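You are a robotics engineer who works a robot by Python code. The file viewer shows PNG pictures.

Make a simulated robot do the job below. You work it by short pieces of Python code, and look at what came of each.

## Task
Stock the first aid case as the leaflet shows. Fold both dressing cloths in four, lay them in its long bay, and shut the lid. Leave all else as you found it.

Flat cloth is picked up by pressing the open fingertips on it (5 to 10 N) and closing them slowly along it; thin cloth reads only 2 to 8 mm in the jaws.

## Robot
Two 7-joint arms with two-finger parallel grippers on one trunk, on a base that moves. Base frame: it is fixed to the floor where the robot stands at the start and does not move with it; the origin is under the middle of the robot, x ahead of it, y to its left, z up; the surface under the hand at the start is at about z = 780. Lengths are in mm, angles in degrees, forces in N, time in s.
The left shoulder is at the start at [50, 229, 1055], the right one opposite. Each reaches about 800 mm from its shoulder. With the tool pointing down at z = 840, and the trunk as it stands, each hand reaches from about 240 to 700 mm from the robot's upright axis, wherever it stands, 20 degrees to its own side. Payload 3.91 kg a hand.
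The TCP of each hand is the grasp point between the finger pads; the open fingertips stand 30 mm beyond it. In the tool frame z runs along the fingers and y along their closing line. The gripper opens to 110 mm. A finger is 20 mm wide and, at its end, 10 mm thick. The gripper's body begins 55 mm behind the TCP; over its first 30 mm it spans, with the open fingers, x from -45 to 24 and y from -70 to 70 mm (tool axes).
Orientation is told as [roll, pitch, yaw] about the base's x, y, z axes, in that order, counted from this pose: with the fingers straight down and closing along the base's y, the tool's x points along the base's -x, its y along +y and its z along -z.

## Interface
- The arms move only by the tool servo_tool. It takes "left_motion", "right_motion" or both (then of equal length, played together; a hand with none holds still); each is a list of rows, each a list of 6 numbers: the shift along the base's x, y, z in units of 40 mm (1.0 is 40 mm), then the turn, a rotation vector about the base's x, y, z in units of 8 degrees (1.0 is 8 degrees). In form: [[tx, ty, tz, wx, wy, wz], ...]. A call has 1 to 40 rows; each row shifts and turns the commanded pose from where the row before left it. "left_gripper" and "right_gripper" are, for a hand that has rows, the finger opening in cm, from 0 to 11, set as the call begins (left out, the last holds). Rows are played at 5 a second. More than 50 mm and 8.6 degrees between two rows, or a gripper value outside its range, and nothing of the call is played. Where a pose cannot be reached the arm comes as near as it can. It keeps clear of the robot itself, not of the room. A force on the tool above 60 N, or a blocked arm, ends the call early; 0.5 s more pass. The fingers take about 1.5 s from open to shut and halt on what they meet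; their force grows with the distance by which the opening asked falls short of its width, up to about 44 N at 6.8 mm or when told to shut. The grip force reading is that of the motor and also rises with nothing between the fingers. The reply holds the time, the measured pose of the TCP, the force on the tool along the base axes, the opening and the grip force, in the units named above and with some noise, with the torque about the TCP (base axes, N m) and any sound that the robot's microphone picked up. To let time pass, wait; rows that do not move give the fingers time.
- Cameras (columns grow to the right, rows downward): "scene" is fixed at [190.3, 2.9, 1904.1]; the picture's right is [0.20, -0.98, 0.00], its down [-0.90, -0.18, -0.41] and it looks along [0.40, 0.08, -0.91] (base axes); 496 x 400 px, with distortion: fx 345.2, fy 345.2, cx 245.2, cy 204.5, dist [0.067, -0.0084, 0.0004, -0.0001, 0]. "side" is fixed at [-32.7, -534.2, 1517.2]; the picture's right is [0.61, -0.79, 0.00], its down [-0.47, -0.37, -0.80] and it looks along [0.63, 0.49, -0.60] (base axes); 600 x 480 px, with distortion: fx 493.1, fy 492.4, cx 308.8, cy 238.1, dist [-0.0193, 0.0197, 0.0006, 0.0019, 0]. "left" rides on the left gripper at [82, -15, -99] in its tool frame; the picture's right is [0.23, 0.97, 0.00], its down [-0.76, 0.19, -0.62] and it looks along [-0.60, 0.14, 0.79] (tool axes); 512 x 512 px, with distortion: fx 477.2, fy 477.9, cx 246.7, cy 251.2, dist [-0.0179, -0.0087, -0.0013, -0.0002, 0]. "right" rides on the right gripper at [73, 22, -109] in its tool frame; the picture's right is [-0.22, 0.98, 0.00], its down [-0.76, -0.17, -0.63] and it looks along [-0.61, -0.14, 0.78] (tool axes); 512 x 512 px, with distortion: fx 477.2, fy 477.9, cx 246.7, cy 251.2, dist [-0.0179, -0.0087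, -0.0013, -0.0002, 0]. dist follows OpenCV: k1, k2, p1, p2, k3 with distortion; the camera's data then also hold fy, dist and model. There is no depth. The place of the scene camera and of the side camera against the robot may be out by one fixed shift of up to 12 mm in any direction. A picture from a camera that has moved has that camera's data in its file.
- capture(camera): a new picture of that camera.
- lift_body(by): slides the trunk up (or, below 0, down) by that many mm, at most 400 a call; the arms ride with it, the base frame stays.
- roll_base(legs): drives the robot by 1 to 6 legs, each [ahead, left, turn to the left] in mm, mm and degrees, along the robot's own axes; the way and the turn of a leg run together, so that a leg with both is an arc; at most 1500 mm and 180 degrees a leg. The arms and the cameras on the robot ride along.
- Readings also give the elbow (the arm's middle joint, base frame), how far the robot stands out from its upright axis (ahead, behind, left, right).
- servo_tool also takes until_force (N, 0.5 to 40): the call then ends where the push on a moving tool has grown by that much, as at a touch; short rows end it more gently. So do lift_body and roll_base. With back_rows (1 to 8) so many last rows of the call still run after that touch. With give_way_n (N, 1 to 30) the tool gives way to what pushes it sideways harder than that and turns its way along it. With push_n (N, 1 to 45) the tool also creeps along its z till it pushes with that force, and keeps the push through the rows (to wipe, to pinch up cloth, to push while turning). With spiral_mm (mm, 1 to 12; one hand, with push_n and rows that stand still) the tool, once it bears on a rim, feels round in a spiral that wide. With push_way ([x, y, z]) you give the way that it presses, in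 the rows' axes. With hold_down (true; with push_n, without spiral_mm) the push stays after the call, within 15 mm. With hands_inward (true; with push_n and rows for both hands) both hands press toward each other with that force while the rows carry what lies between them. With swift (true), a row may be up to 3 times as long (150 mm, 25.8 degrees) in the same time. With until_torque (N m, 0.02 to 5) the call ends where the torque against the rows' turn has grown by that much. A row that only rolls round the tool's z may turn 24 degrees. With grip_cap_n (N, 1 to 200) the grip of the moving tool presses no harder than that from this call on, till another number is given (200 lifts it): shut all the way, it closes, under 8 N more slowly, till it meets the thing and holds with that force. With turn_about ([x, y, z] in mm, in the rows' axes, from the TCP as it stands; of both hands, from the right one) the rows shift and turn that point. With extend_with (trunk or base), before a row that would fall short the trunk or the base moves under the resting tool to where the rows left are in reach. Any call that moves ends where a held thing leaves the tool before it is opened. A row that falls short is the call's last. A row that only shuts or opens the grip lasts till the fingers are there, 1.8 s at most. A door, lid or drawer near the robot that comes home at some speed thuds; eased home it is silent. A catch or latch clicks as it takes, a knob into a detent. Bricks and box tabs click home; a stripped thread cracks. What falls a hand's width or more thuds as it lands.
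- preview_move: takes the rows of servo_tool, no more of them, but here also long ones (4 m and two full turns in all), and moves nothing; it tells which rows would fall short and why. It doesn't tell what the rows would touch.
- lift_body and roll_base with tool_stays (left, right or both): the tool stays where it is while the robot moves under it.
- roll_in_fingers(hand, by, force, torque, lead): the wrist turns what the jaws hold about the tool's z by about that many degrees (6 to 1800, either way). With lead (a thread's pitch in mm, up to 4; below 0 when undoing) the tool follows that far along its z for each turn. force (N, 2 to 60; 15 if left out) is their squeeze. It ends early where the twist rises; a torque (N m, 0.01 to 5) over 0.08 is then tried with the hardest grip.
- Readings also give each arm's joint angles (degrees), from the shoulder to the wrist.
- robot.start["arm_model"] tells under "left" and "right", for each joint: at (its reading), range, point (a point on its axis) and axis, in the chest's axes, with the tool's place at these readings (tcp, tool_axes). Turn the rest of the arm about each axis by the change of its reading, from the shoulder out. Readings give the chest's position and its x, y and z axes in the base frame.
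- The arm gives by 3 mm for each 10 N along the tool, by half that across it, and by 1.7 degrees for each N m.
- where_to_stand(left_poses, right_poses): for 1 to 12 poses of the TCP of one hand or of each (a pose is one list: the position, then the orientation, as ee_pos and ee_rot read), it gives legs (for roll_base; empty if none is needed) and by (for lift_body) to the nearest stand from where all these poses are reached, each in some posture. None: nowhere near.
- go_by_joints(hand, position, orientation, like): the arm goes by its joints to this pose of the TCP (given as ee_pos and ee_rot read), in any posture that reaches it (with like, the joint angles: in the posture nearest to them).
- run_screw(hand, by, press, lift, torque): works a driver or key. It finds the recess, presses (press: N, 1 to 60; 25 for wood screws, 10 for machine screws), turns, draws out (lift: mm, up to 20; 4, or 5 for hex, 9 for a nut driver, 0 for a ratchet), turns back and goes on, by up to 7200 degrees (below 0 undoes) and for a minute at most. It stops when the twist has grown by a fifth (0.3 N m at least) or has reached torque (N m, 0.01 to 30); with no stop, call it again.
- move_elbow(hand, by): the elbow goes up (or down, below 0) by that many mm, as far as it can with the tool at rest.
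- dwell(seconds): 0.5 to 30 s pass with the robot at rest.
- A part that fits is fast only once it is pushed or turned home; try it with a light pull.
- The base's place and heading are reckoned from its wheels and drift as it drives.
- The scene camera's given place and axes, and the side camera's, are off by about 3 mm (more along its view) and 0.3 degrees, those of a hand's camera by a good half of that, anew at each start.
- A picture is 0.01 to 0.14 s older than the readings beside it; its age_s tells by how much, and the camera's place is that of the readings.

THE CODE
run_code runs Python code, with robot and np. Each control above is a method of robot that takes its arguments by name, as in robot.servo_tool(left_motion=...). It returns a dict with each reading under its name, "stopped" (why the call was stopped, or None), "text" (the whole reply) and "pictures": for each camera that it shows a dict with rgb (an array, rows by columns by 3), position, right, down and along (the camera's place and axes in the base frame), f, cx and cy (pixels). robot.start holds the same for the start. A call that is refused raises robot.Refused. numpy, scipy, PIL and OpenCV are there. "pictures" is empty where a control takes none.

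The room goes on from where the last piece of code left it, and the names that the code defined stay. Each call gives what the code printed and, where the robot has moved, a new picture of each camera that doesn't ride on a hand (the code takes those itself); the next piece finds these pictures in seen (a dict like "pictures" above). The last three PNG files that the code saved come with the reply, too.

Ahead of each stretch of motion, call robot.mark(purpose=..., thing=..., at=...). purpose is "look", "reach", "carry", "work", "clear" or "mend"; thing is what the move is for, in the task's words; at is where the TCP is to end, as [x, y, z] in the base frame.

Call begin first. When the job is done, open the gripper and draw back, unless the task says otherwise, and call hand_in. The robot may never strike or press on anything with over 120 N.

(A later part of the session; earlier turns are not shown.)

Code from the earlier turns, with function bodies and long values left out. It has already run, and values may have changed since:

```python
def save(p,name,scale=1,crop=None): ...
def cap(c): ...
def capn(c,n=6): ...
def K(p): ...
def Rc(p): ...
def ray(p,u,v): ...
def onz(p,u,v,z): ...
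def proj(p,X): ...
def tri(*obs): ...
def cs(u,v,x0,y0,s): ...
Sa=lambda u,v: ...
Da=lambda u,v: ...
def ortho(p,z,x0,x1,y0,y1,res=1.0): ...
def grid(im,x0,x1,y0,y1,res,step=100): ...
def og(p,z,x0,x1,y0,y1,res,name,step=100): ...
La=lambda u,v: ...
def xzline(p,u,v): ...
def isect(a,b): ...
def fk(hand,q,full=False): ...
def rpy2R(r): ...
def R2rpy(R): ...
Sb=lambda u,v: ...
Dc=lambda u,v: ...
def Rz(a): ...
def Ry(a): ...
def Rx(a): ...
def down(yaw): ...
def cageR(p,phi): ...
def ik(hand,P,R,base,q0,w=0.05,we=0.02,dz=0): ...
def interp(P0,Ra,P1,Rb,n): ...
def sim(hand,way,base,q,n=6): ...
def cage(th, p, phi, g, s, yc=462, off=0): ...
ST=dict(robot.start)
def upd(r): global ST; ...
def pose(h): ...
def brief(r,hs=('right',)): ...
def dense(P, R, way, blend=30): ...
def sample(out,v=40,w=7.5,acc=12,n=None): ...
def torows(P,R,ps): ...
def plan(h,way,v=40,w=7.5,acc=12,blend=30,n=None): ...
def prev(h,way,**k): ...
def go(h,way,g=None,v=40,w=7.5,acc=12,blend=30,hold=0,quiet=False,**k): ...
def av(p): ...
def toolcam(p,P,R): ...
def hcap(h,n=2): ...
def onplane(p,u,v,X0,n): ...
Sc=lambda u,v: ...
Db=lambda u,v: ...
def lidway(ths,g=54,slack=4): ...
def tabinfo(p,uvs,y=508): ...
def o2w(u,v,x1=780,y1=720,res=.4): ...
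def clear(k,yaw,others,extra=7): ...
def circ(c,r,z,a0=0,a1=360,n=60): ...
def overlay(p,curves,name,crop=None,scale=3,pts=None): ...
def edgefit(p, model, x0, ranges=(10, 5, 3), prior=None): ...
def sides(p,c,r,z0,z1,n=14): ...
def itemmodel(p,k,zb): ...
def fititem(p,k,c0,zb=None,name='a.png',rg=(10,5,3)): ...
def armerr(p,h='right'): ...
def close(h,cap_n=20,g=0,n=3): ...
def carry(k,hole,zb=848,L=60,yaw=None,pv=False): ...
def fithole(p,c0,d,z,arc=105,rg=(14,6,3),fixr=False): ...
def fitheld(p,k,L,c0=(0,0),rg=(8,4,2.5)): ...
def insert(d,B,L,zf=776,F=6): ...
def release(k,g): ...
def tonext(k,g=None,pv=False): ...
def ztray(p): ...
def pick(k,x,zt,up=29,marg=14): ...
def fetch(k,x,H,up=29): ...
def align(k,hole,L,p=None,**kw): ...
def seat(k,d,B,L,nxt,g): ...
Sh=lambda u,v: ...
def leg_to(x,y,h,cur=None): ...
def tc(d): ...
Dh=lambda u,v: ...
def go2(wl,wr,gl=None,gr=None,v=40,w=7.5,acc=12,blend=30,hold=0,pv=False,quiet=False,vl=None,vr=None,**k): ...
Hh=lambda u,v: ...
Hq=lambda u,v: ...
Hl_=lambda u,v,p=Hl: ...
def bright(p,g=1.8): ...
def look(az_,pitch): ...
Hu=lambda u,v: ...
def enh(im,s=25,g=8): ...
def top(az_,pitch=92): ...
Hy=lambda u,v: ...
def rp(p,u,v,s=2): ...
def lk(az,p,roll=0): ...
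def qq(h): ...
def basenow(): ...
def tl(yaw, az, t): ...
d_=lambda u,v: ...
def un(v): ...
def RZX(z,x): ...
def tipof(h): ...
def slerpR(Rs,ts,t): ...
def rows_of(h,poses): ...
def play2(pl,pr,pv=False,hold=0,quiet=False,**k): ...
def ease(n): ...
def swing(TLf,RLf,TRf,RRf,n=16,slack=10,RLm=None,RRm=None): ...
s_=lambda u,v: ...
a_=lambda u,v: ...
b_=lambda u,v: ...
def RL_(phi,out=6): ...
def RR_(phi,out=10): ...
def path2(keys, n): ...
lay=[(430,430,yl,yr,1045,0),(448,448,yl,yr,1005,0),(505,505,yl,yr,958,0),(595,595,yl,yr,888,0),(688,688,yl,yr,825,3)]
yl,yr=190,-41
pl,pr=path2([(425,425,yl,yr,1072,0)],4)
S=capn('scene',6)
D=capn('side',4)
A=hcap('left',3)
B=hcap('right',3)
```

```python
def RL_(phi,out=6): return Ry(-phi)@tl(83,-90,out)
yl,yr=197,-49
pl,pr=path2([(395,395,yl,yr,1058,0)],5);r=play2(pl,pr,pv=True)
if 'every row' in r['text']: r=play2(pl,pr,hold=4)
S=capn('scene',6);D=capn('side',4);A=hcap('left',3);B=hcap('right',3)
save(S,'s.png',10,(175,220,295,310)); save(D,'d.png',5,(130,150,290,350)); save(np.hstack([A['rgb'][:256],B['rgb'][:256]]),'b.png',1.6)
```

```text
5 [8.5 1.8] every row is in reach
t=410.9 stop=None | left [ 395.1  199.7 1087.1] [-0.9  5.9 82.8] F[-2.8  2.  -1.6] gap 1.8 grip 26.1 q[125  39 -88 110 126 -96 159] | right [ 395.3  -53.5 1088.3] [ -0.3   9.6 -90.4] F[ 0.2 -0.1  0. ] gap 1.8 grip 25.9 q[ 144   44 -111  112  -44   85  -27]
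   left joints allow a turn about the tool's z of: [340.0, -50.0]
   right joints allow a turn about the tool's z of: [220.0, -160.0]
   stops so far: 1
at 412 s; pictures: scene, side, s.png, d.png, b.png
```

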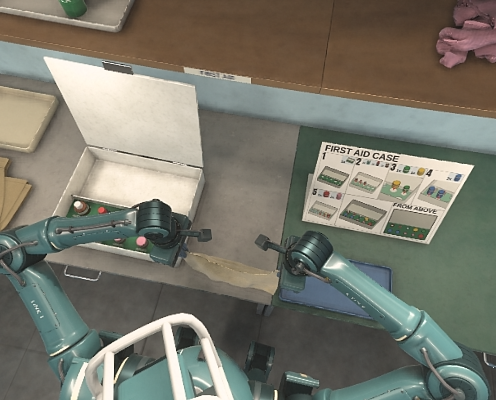

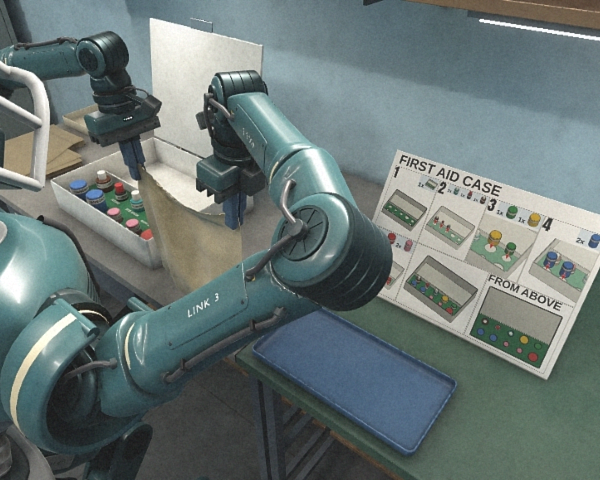

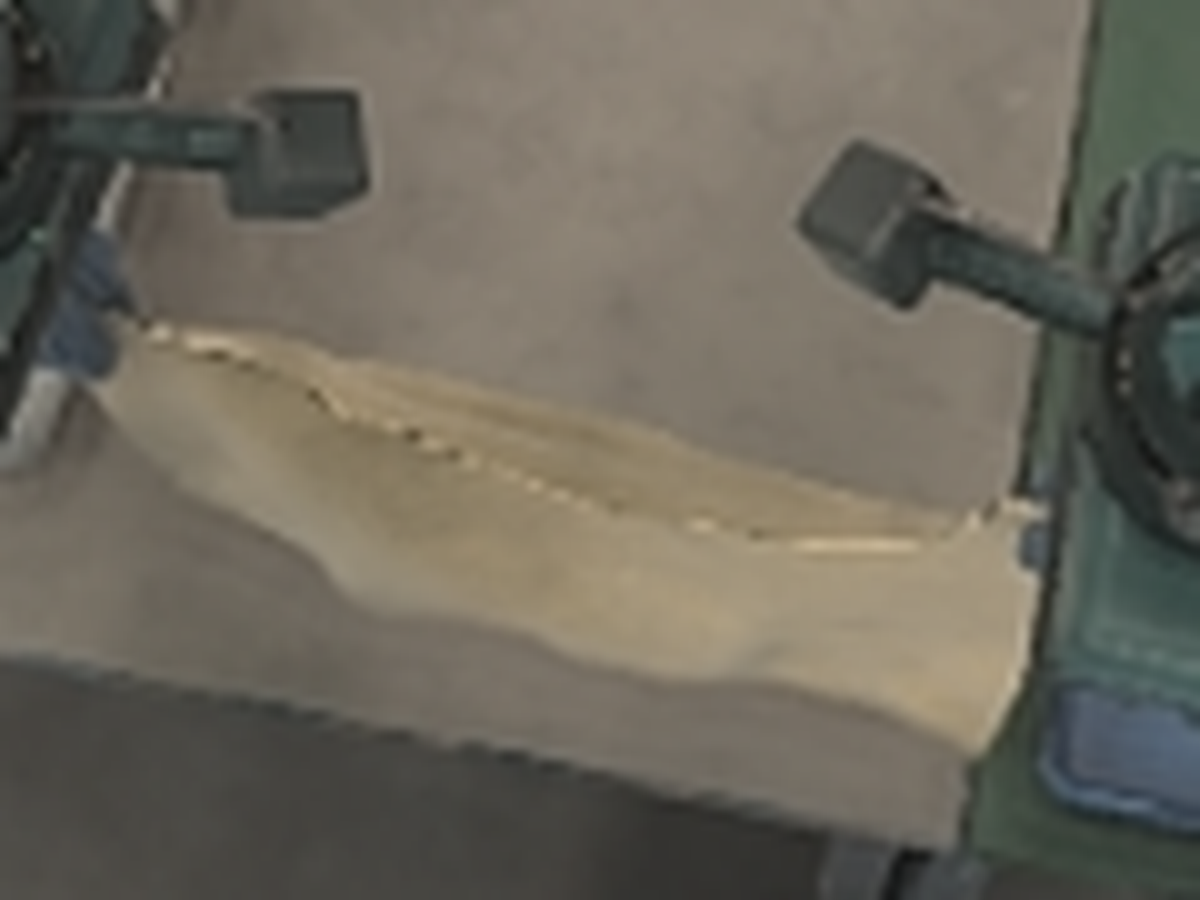

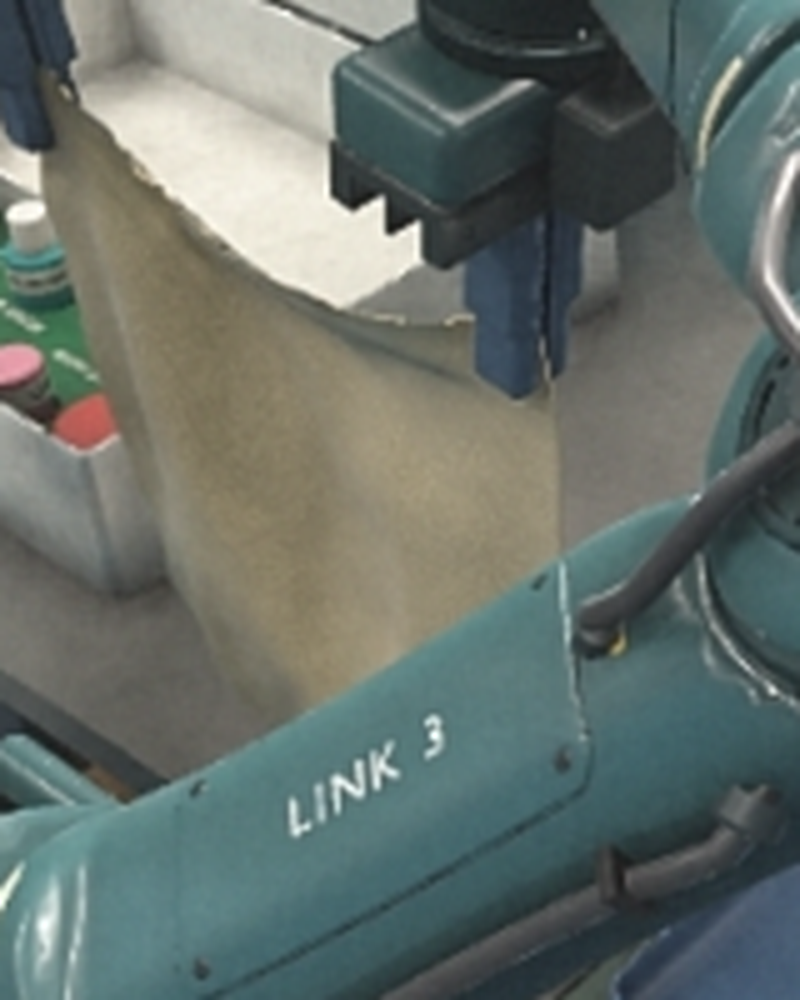

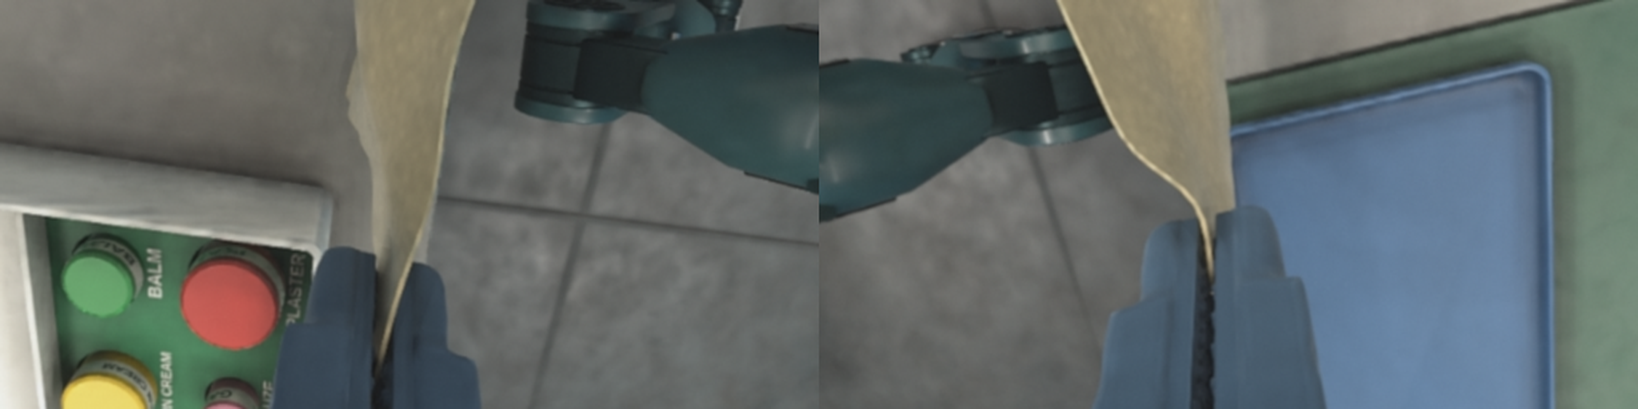

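```python
yl,yr=199,-50
lay=[(418,418,yl,yr,1028,0),(475,475,yl,yr,978,0),(565,565,yl,yr,908,0),(640,640,yl,yr,853,2),(692,692,yl,yr,820,5)]
pl,pr=path2(lay,22);r=play2(pl,pr,pv=True)
robot.mark(purpose='work',thing='yellow dressing cloth',at=[float(x) for x in pl[-1][0]])
if 'every row' in r['text']: r=play2(pl,pr,hold=1)
S=capn('scene',6);D=capn('side',4);A=hcap('left',3);B=hcap('right',3)
og(S,787,340,760,-130,300,0.4,'s.png',50); save(D,'d.png',4,(150,130,400,370)); save(np.hstack([A['rgb'],B['rgb']]),'b.png',1.5)
```

```text
22 [21.7  0.8] every row is in reach
t=416.8 stop=None | left [688.1 203.3 850.2] [-5.6  5.4 82.7] F[-2.8  2.  -1.4] gap 1.8 grip 26.4 q[  92   12 -100   43  101  -78  114] | right [688.3 -55.7 848.2] [  5.1  10.4 -88.9] F[0.1 0.2 0. ] gap 1.8 grip 25.9 q[  98   15 -117   46  -60   69  -66]
   left joints allow a turn about the tool's z of: [280.0, -60.0]
   right joints allow a turn about the tool's z of: [240.0, -100.0]
   stops so far: 1
at 417 s; pictures: scene, side, s.png, d.png, b.png
```

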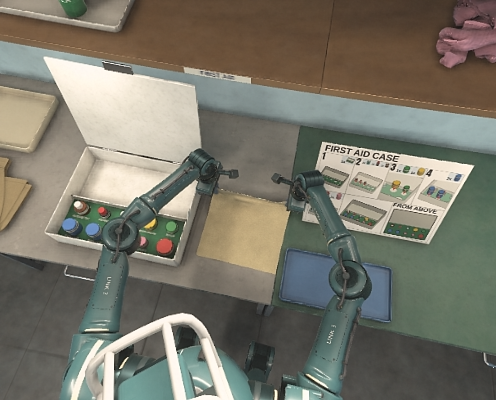

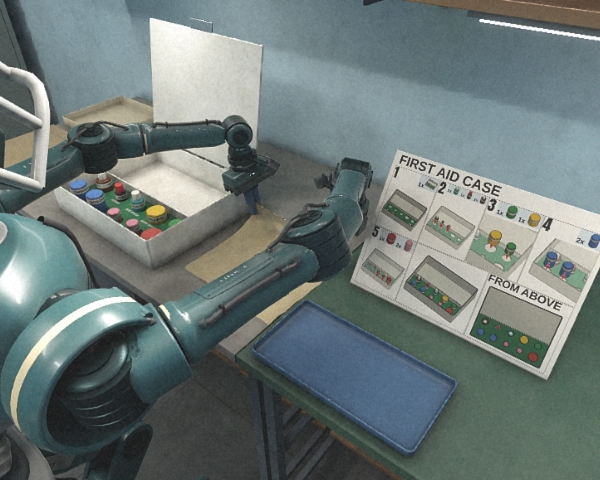

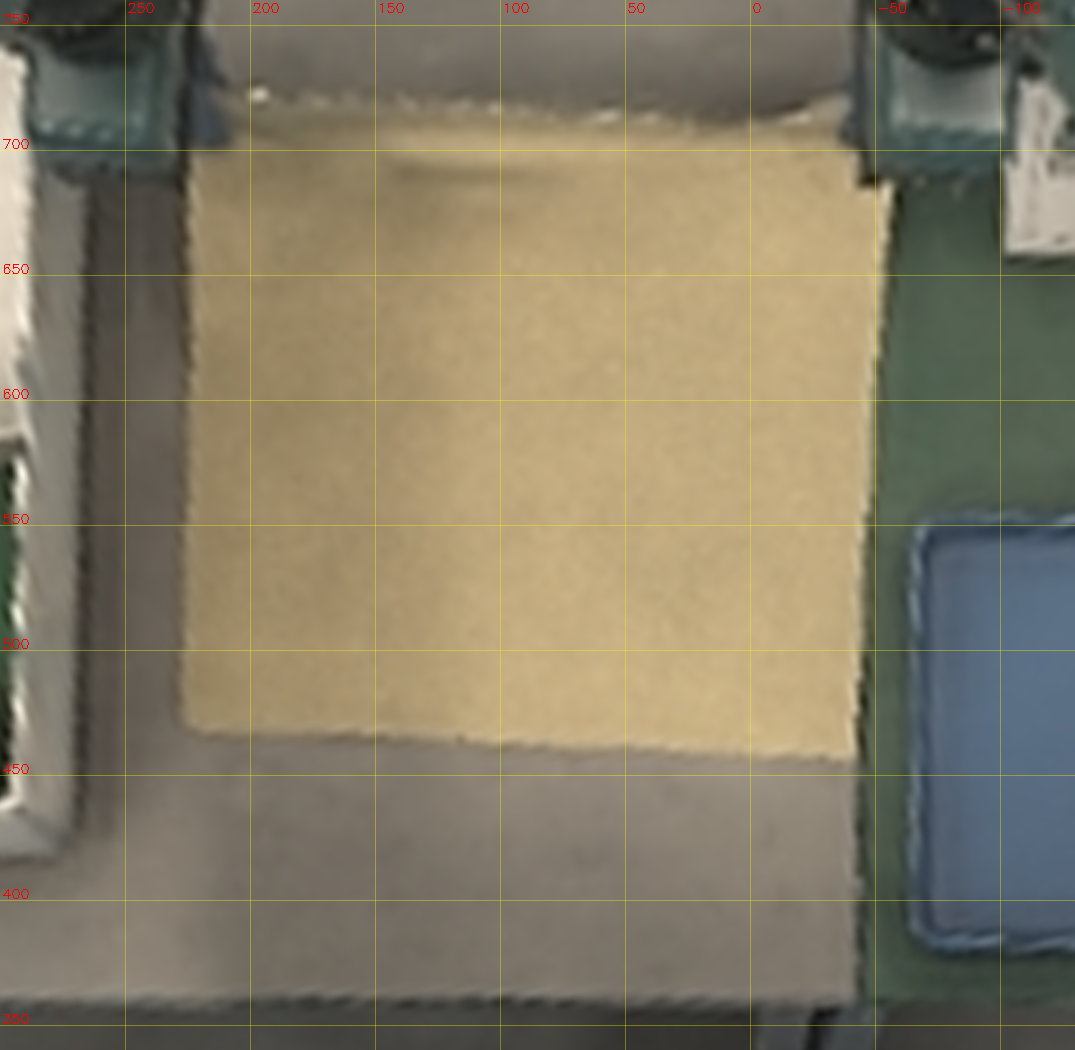

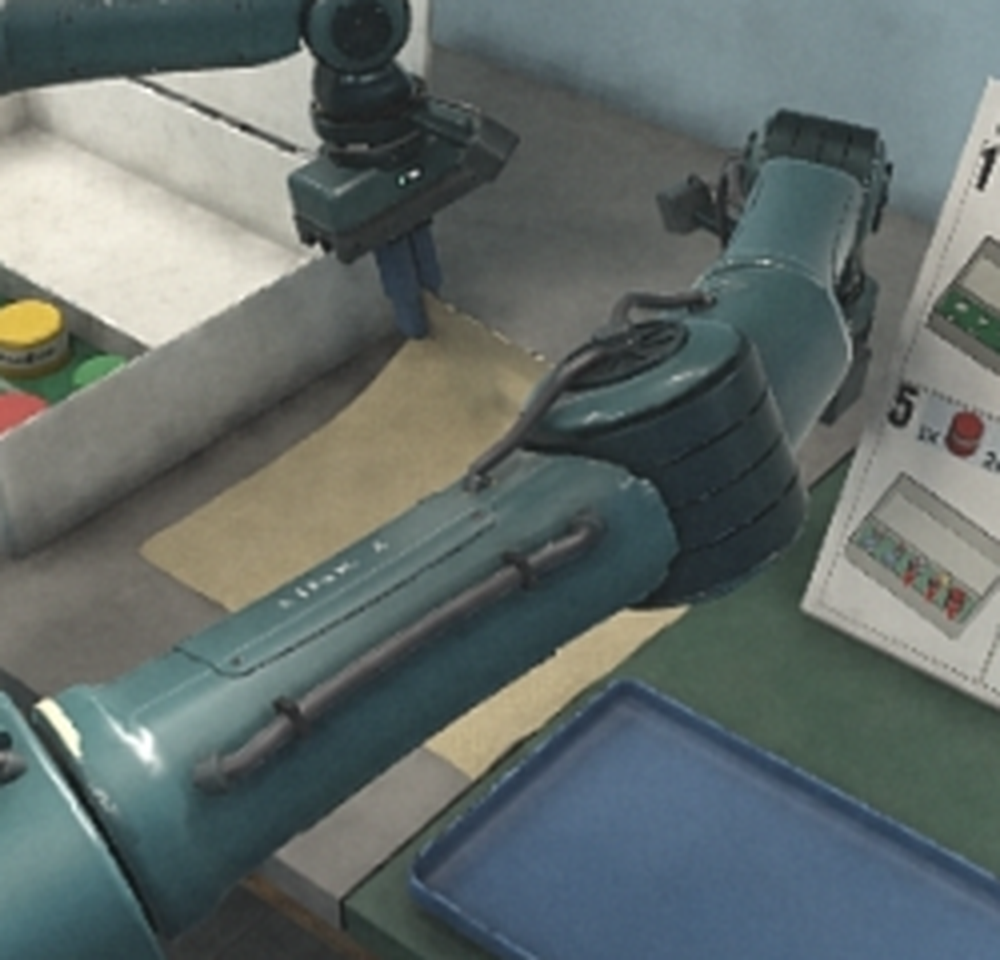

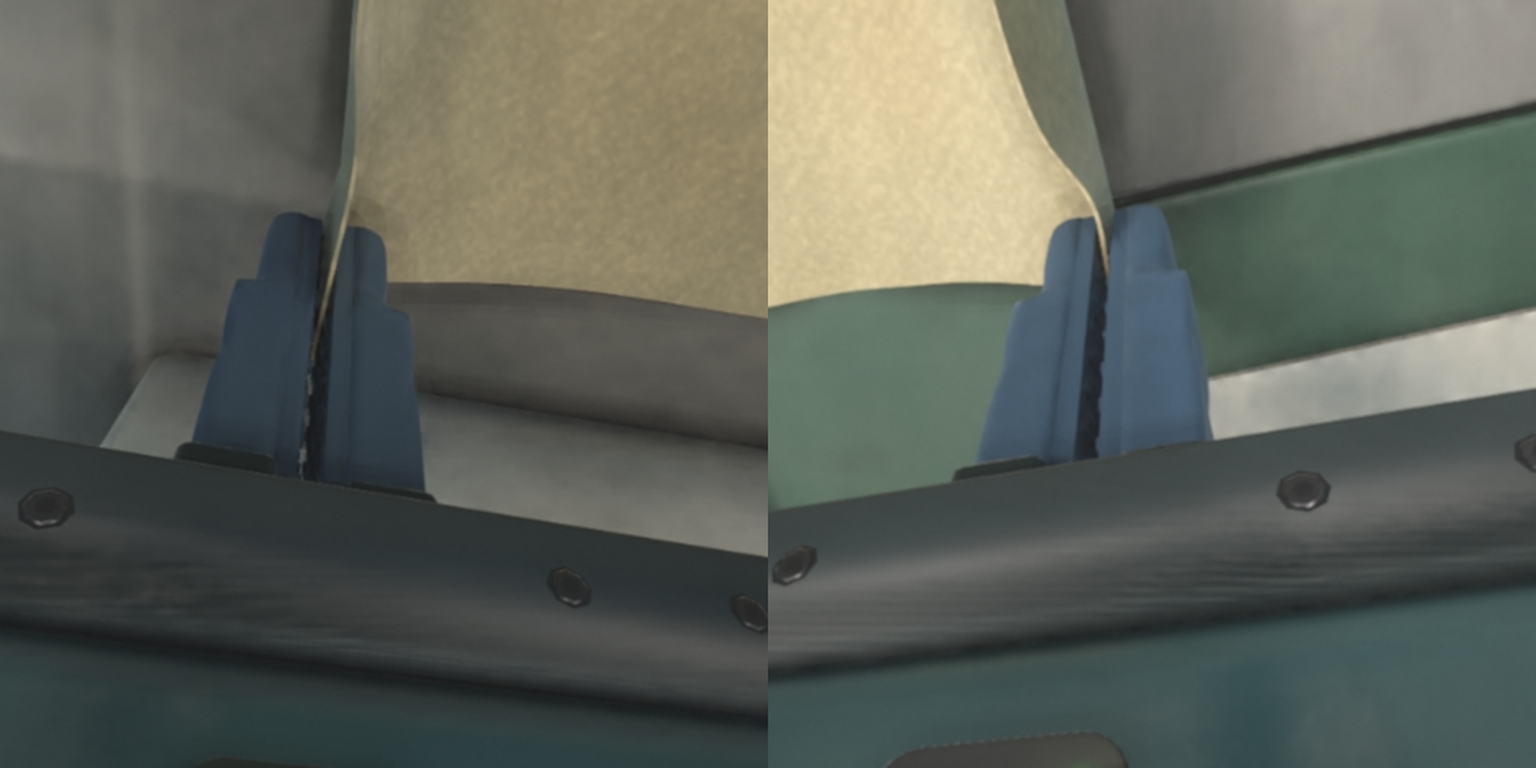

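```python
def RL_(phi,out=0): return Ry(-phi)@tl(85,-90,out)
fold=[(662,660,201,-48,858,12),(603,597,204,-44,872,22),(545,530,207,-41,850,30),(508,486,209,-39,812,33)]
pl,pr=path2(fold,18);r=play2(pl,pr,pv=True)
robot.mark(purpose='work',thing='yellow dressing cloth, first fold',at=[float(x) for x in pl[-1][0]])
if 'every row' in r['text']: r=play2(pl,pr,hold=1)
S=capn('scene',6);D=capn('side',4);A=hcap('left',3);B=hcap('right',3)
og(S,787,340,760,-130,300,0.4,'s.png',50); save(D,'d.png',4,(130,130,380,370)); save(np.hstack([A['rgb'],B['rgb']]),'b.png',1.5)
```

```text
18 [19.   2.5] every row is in reach
t=421.5 stop=None | left [492.9 209.1 837.6] [-32.9  -3.   85.7] F[-3.8  2.7 -2. ] gap 1.8 grip 26.1 q[ 82  41 -93 125  47 -84 172] | right [470.2 -43.8 837.2] [ 33.5   8.4 -84.7] F[0.3 0.  0.2] gap 1.8 grip 25.9 q[ 111   43 -127  132 -133   56   12]
   left joints allow a turn about the tool's z of: [360.0, -70.0]
   right joints allow a turn about the tool's z of: [230.0, -200.0]
   stops so far: 1
at 421 s; pictures: scene, side, s.png, d.png, b.png
```

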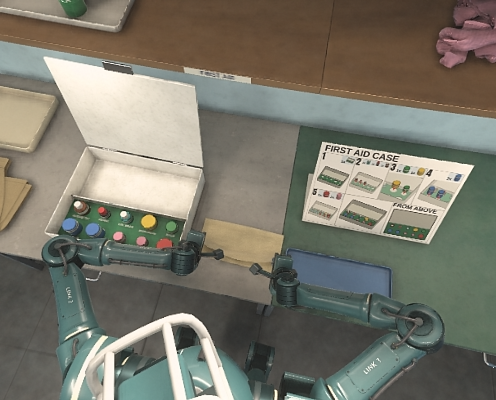

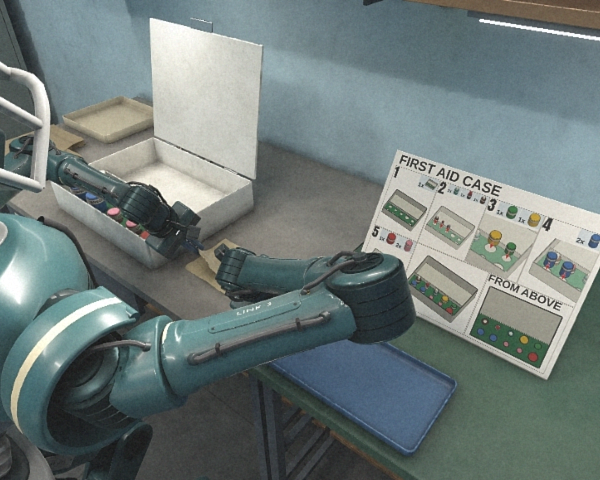

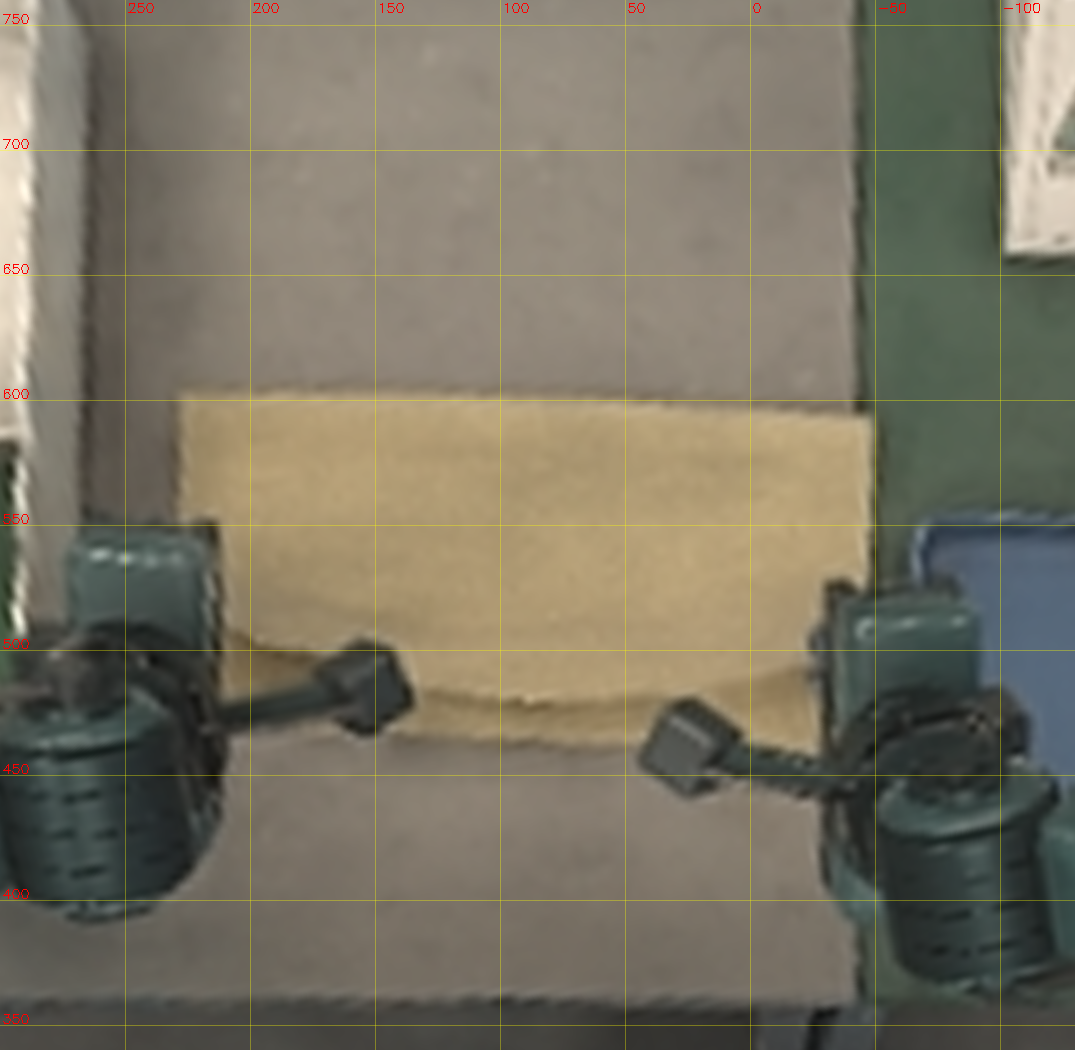

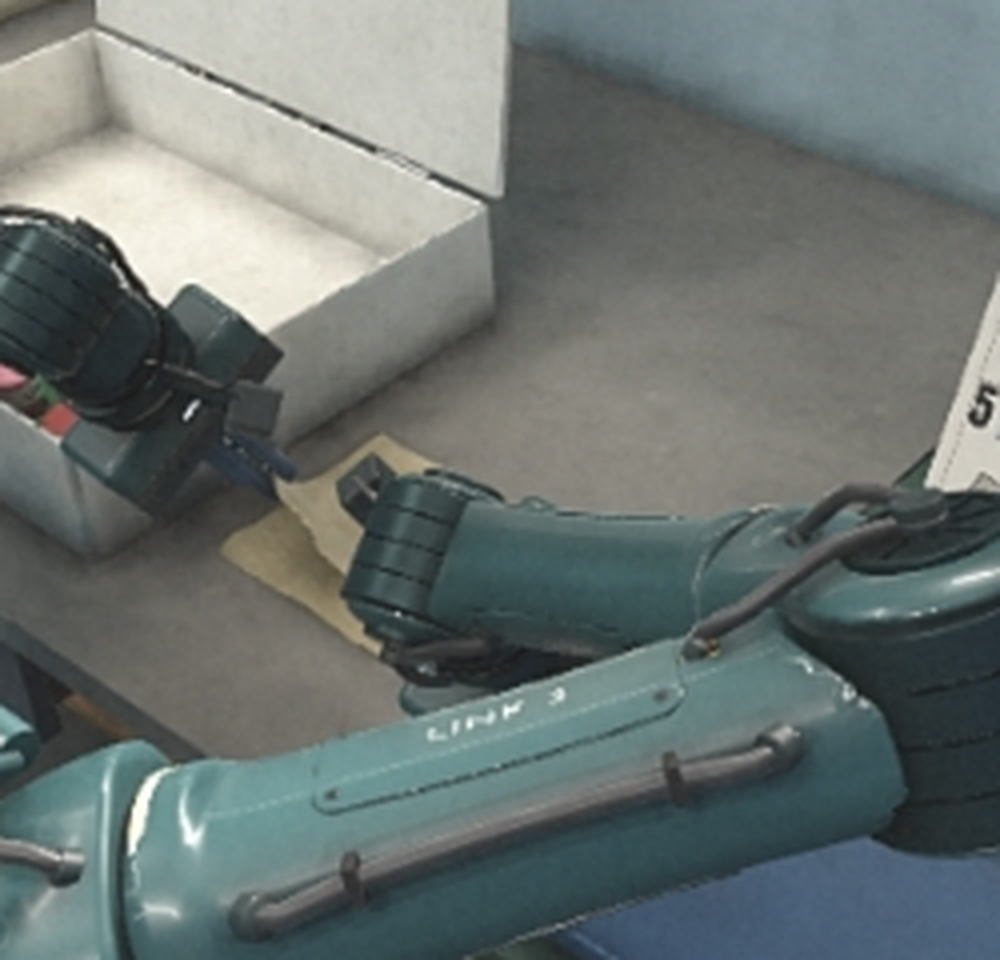

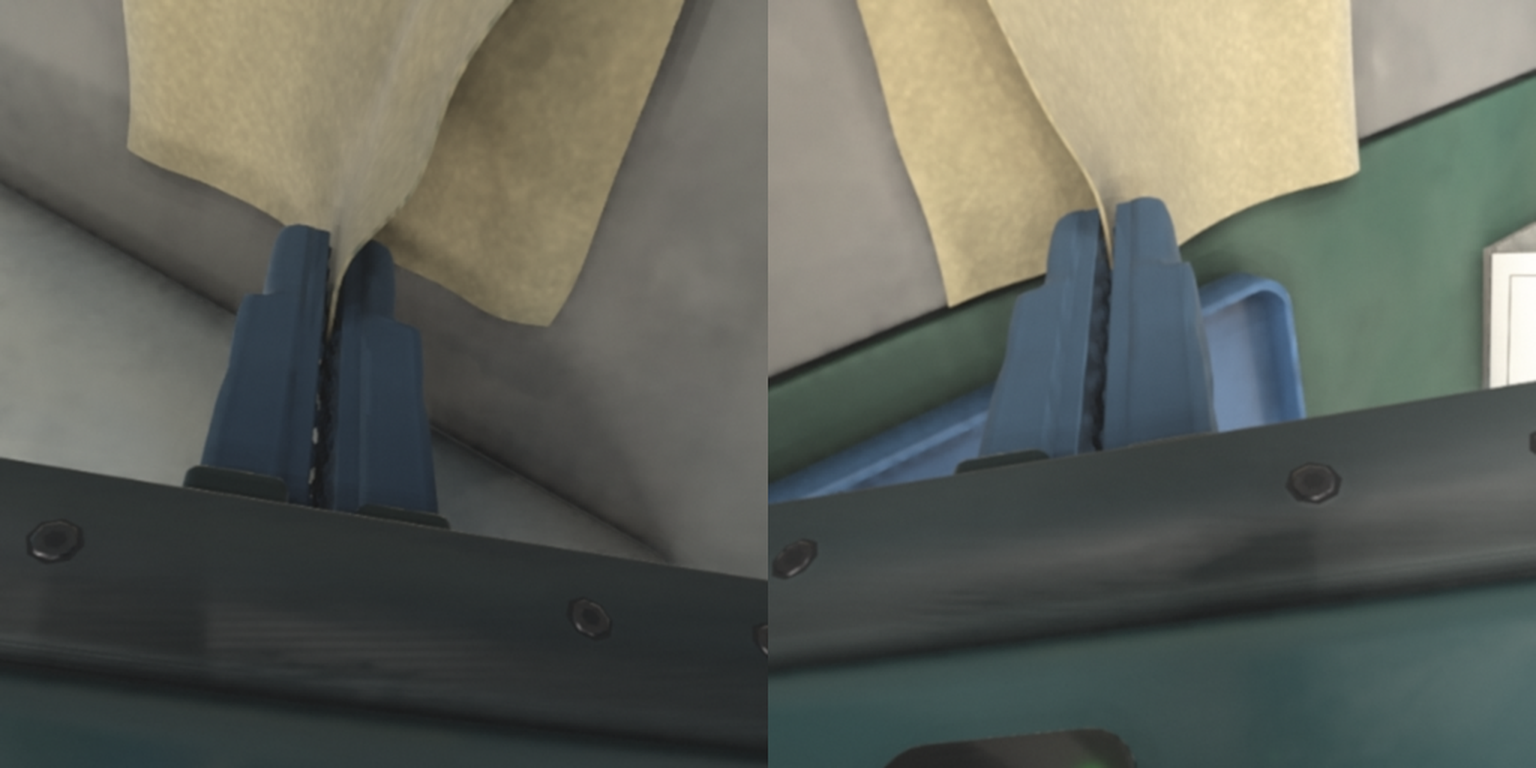

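```python
a_=lambda u,v:(A,)+cs(u,v,0,0,1.5)
b_=lambda u,v:(B,)+cs(u-768,v,0,0,1.5)
print('left corner',onz(*a_(550,326),782),'fold',onz(*a_(128,150),785),tipof('left'))
print('right corner',onz(*b_(950,306),782),'fold',onz(*b_(1359,172),785),tipof('right'))
print('case',onz(*a_(432,428),780),onz(*a_(680,565),780))
for h,p,uv in (('left',A,a_(333,330)),('right',B,b_(1112,268))):
    P,R=pose(h);X=onplane(*uv,P,R[:,1]);X2=onplane(*uv,P+10*R[:,0],R[:,0]);print(h,R.T@(X-P),R.T@(X2-P))
print(ST['left_elbow'],ST['right_elbow'])
```

```text
left corner [467.1 217.6 782. ] fold [598.8 220.2 785. ] [509.2 209.2 812.4]
right corner [454.4 -47.4 782. ] fold [583.7 -55.5 785. ] [486.3 -38.6 812.5]
case [488.4 264.3 780. ] [416.6 265.4 780. ]
left [ 14.6   0.  -12.5] [10.   0.7 -5.8]
right [ 2.7 -0.  16.4] [10.   2.2  3.4]
[343.1, 504.8, 1017.9] [322.9, -342.0, 1129.1]
at 421 s; pictures: none, as the robot has not moved
```

```python
def RL_(phi,out=0): return Ry(-phi)@tl(80,-90,out)
pl,pr=path2([(501,478,207,-38,795,33)],3);r=play2(pl,pr,pv=True)
r=play2(pl,pr,hold=1)
robot.mark(purpose='clear',thing='yellow dressing cloth',at=[450,207,870])
r=upd(robot.servo_tool(left_motion=[[0]*6]*2,right_motion=[[0]*6]*2,left_gripper=1.4,right_gripper=1.4))
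pl,pr=path2([(480,458,207,-38,806,33),(462,440,205,-38,835,28),(462,440,200,-45,880,18)],8);r=play2(pl,pr,pv=True)
if 'every row' in r['text']: r=play2(pl,pr)
S=capn('scene',6);D=capn('side',4);A=hcap('left',3);B=hcap('right',3)
og(S,787,340,760,-130,300,0.4,'s.png',50); save(D,'d.png',4,(130,130,380,370)); save(np.hstack([A['rgb'],B['rgb']]),'b.png',1.5)
```

```text
3 [7.9 1.9] every row is in reach
t=422.7 stop=None | left [484.7 206.5 819.5] [-32.5  -5.4  81.8] F[-3.8  2.8 -2. ] gap 1.8 grip 26.5 q[ 75  40 -91 126  42 -86 167] | right [461.9 -43.3 820.1] [ 33.5   8.4 -84.7] F[ 0.2 -0.2  0. ] gap 1.8 grip 26.2 q[ 104   45 -124  133 -137   58   13]
   left joints allow a turn about the tool's z of: [360.0, -70.0]
   right joints allow a turn about the tool's z of: [230.0, -200.0]
   stops so far: 1
8 [17.   3.3] every row is in reach
t=425.5 stop=None | left [452.4 199.7 908.3] [-17.9  -3.1  80.5] F[-3.6  2.5 -1.5] gap 13.8 grip 0.2 q[ 83  38 -76 124  73 -99 163] | right [430.2 -50.7 908.2] [ 18.4   9.3 -86.6] F[ 0.1  0.1 -0.3] gap 13.8 grip 0.0 q[ 121   49 -117  133  -94   62   -8]
   left joints allow a turn about the tool's z of: [340.0, -10.0]
   right joints allow a turn about the tool's z of: [180.0, -160.0]
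   stops so far: 1
at 426 s; pictures: scene, side, s.png, d.png, b.png
```

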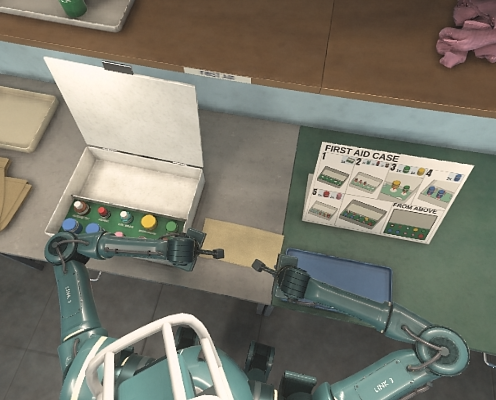

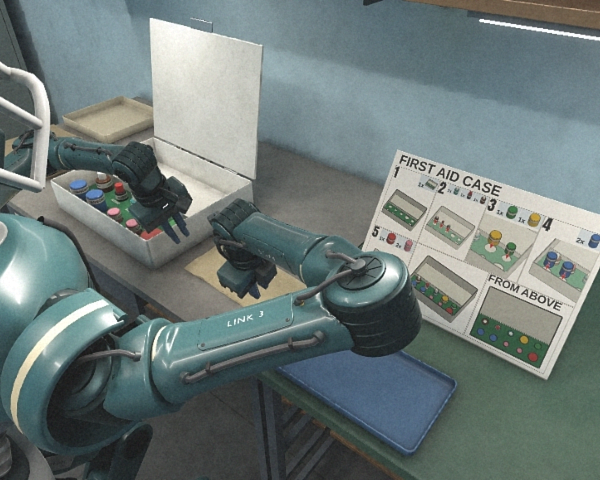

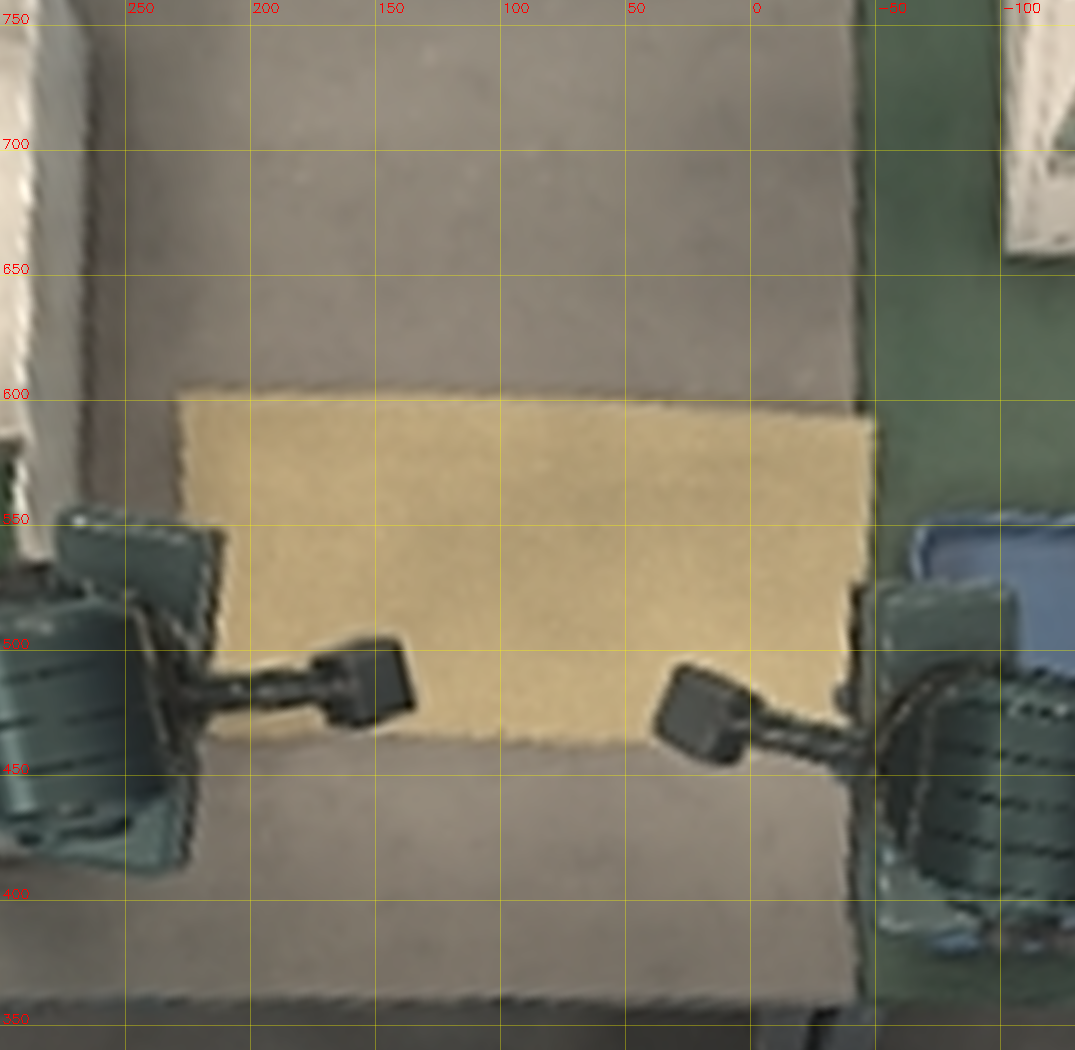

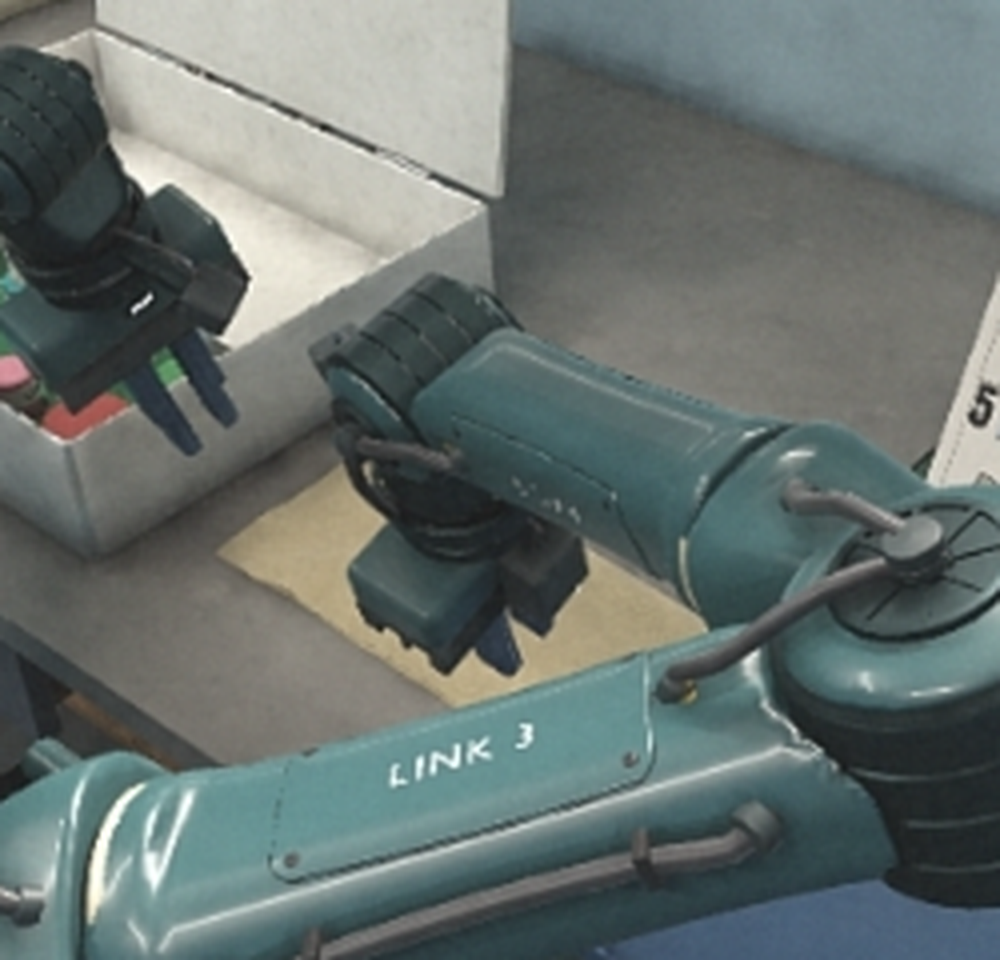

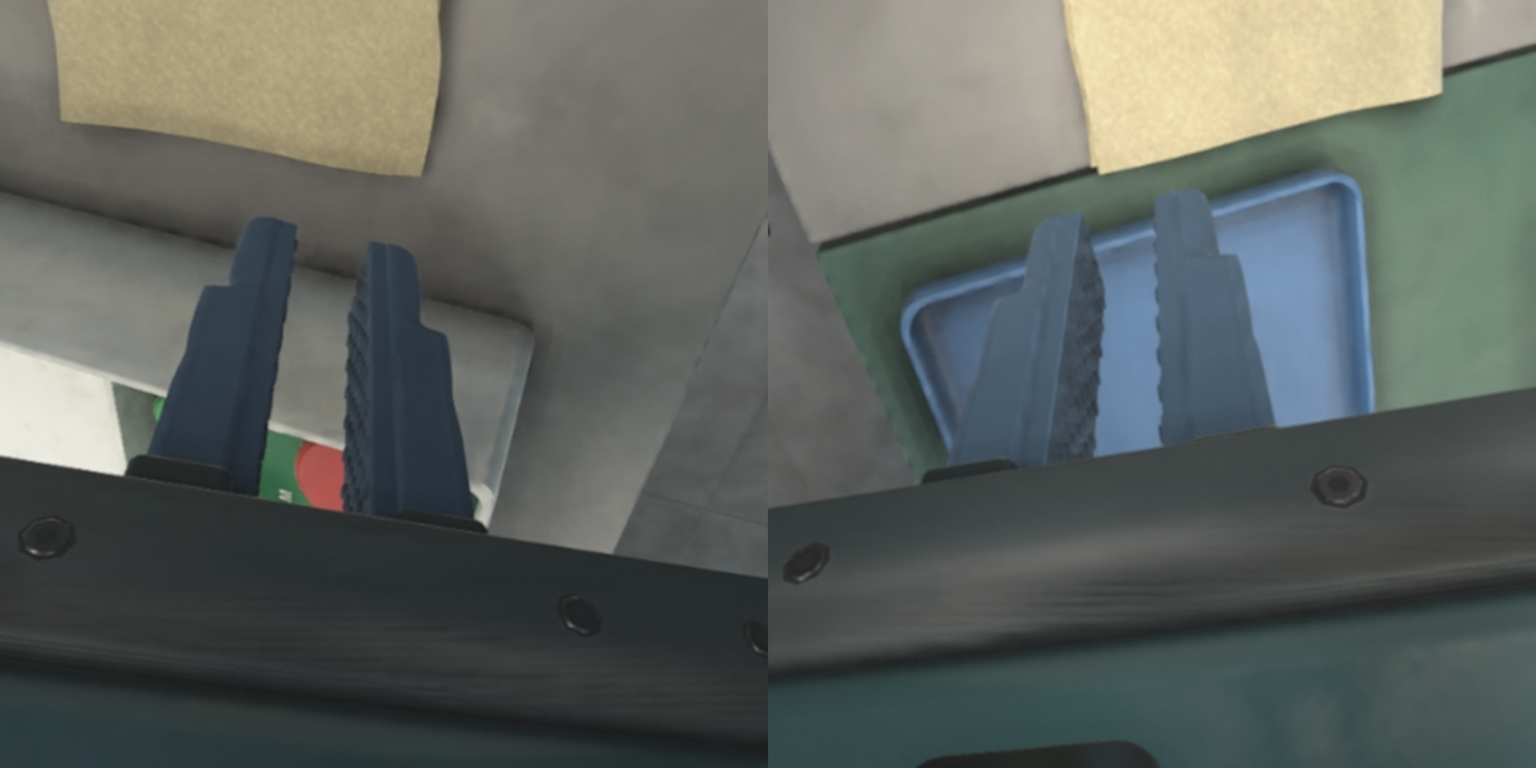

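```python
a_=lambda u,v:(A,)+cs(u,v,0,0,1.5)
b_=lambda u,v:(B,)+cs(u-768,v,0,0,1.5)
print('right edge',onz(*b_(1098,173),784),onz(*b_(1270,128),784),onz(*b_(1442,94),785),'tray',onz(*b_(1225,195),795))
print('left edge',onz(*a_(421,177),784),onz(*a_(240,148),784),onz(*a_(62,121),785))
wl=[(np.array([490,120,915.]),tl(45,0,8),40),(np.array([520,-36,850.]),down(-3))]
wr=[(np.array([440,-150,960.]),tl(-90,60,20),40),(np.array([430,-300,1000.]),tl(-100,45,25))]
r=go2(wl,wr,pv=True)
robot.mark(purpose='reach',thing='yellow dressing cloth, short edge',at=[520,-36,812])
if 'every row' in r['text']: r=go2(wl,wr,gl=36,gr=34,hold=1)
A=hcap('left',3);save(np.rot90(A['rgb'],2).copy(),'a.png',2);og(A,783,470,620,-110,30,0.2,'o.png',10)
```

```text
right edge [453.6 -50.4 784. ] [516.1 -51.6 784. ] [583.4 -56.3 785. ] tray [492.3 -66.5 795. ]
left edge [463.4 216.1 784. ] [528.5 218.3 784. ] [600.6 220.7 785. ]
15 every row is in reach
t=429.0 stop=None | left [519.8 -35.8 850.2] [ 0.   0.  -3.3] F[ 0.9 -0.3  0.6] gap 35.9 grip 0.1 q[ 84 -11 -84  59  82 -93  66] | right [ 430.5 -299.7 1000.1] [ 14.9  20.3 -97.2] F[ 0.  -0.2  0. ] gap 33.8 grip 0.0 q[ 131   91 -108  113  -72   88  -55]
   left joints allow a turn about the tool's z of: [230.0, -110.0]
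   right joints allow a turn about the tool's z of: [220.0, -110.0]
   stops so far: 1
at 429 s; pictures: scene, side, a.png, o.png
```

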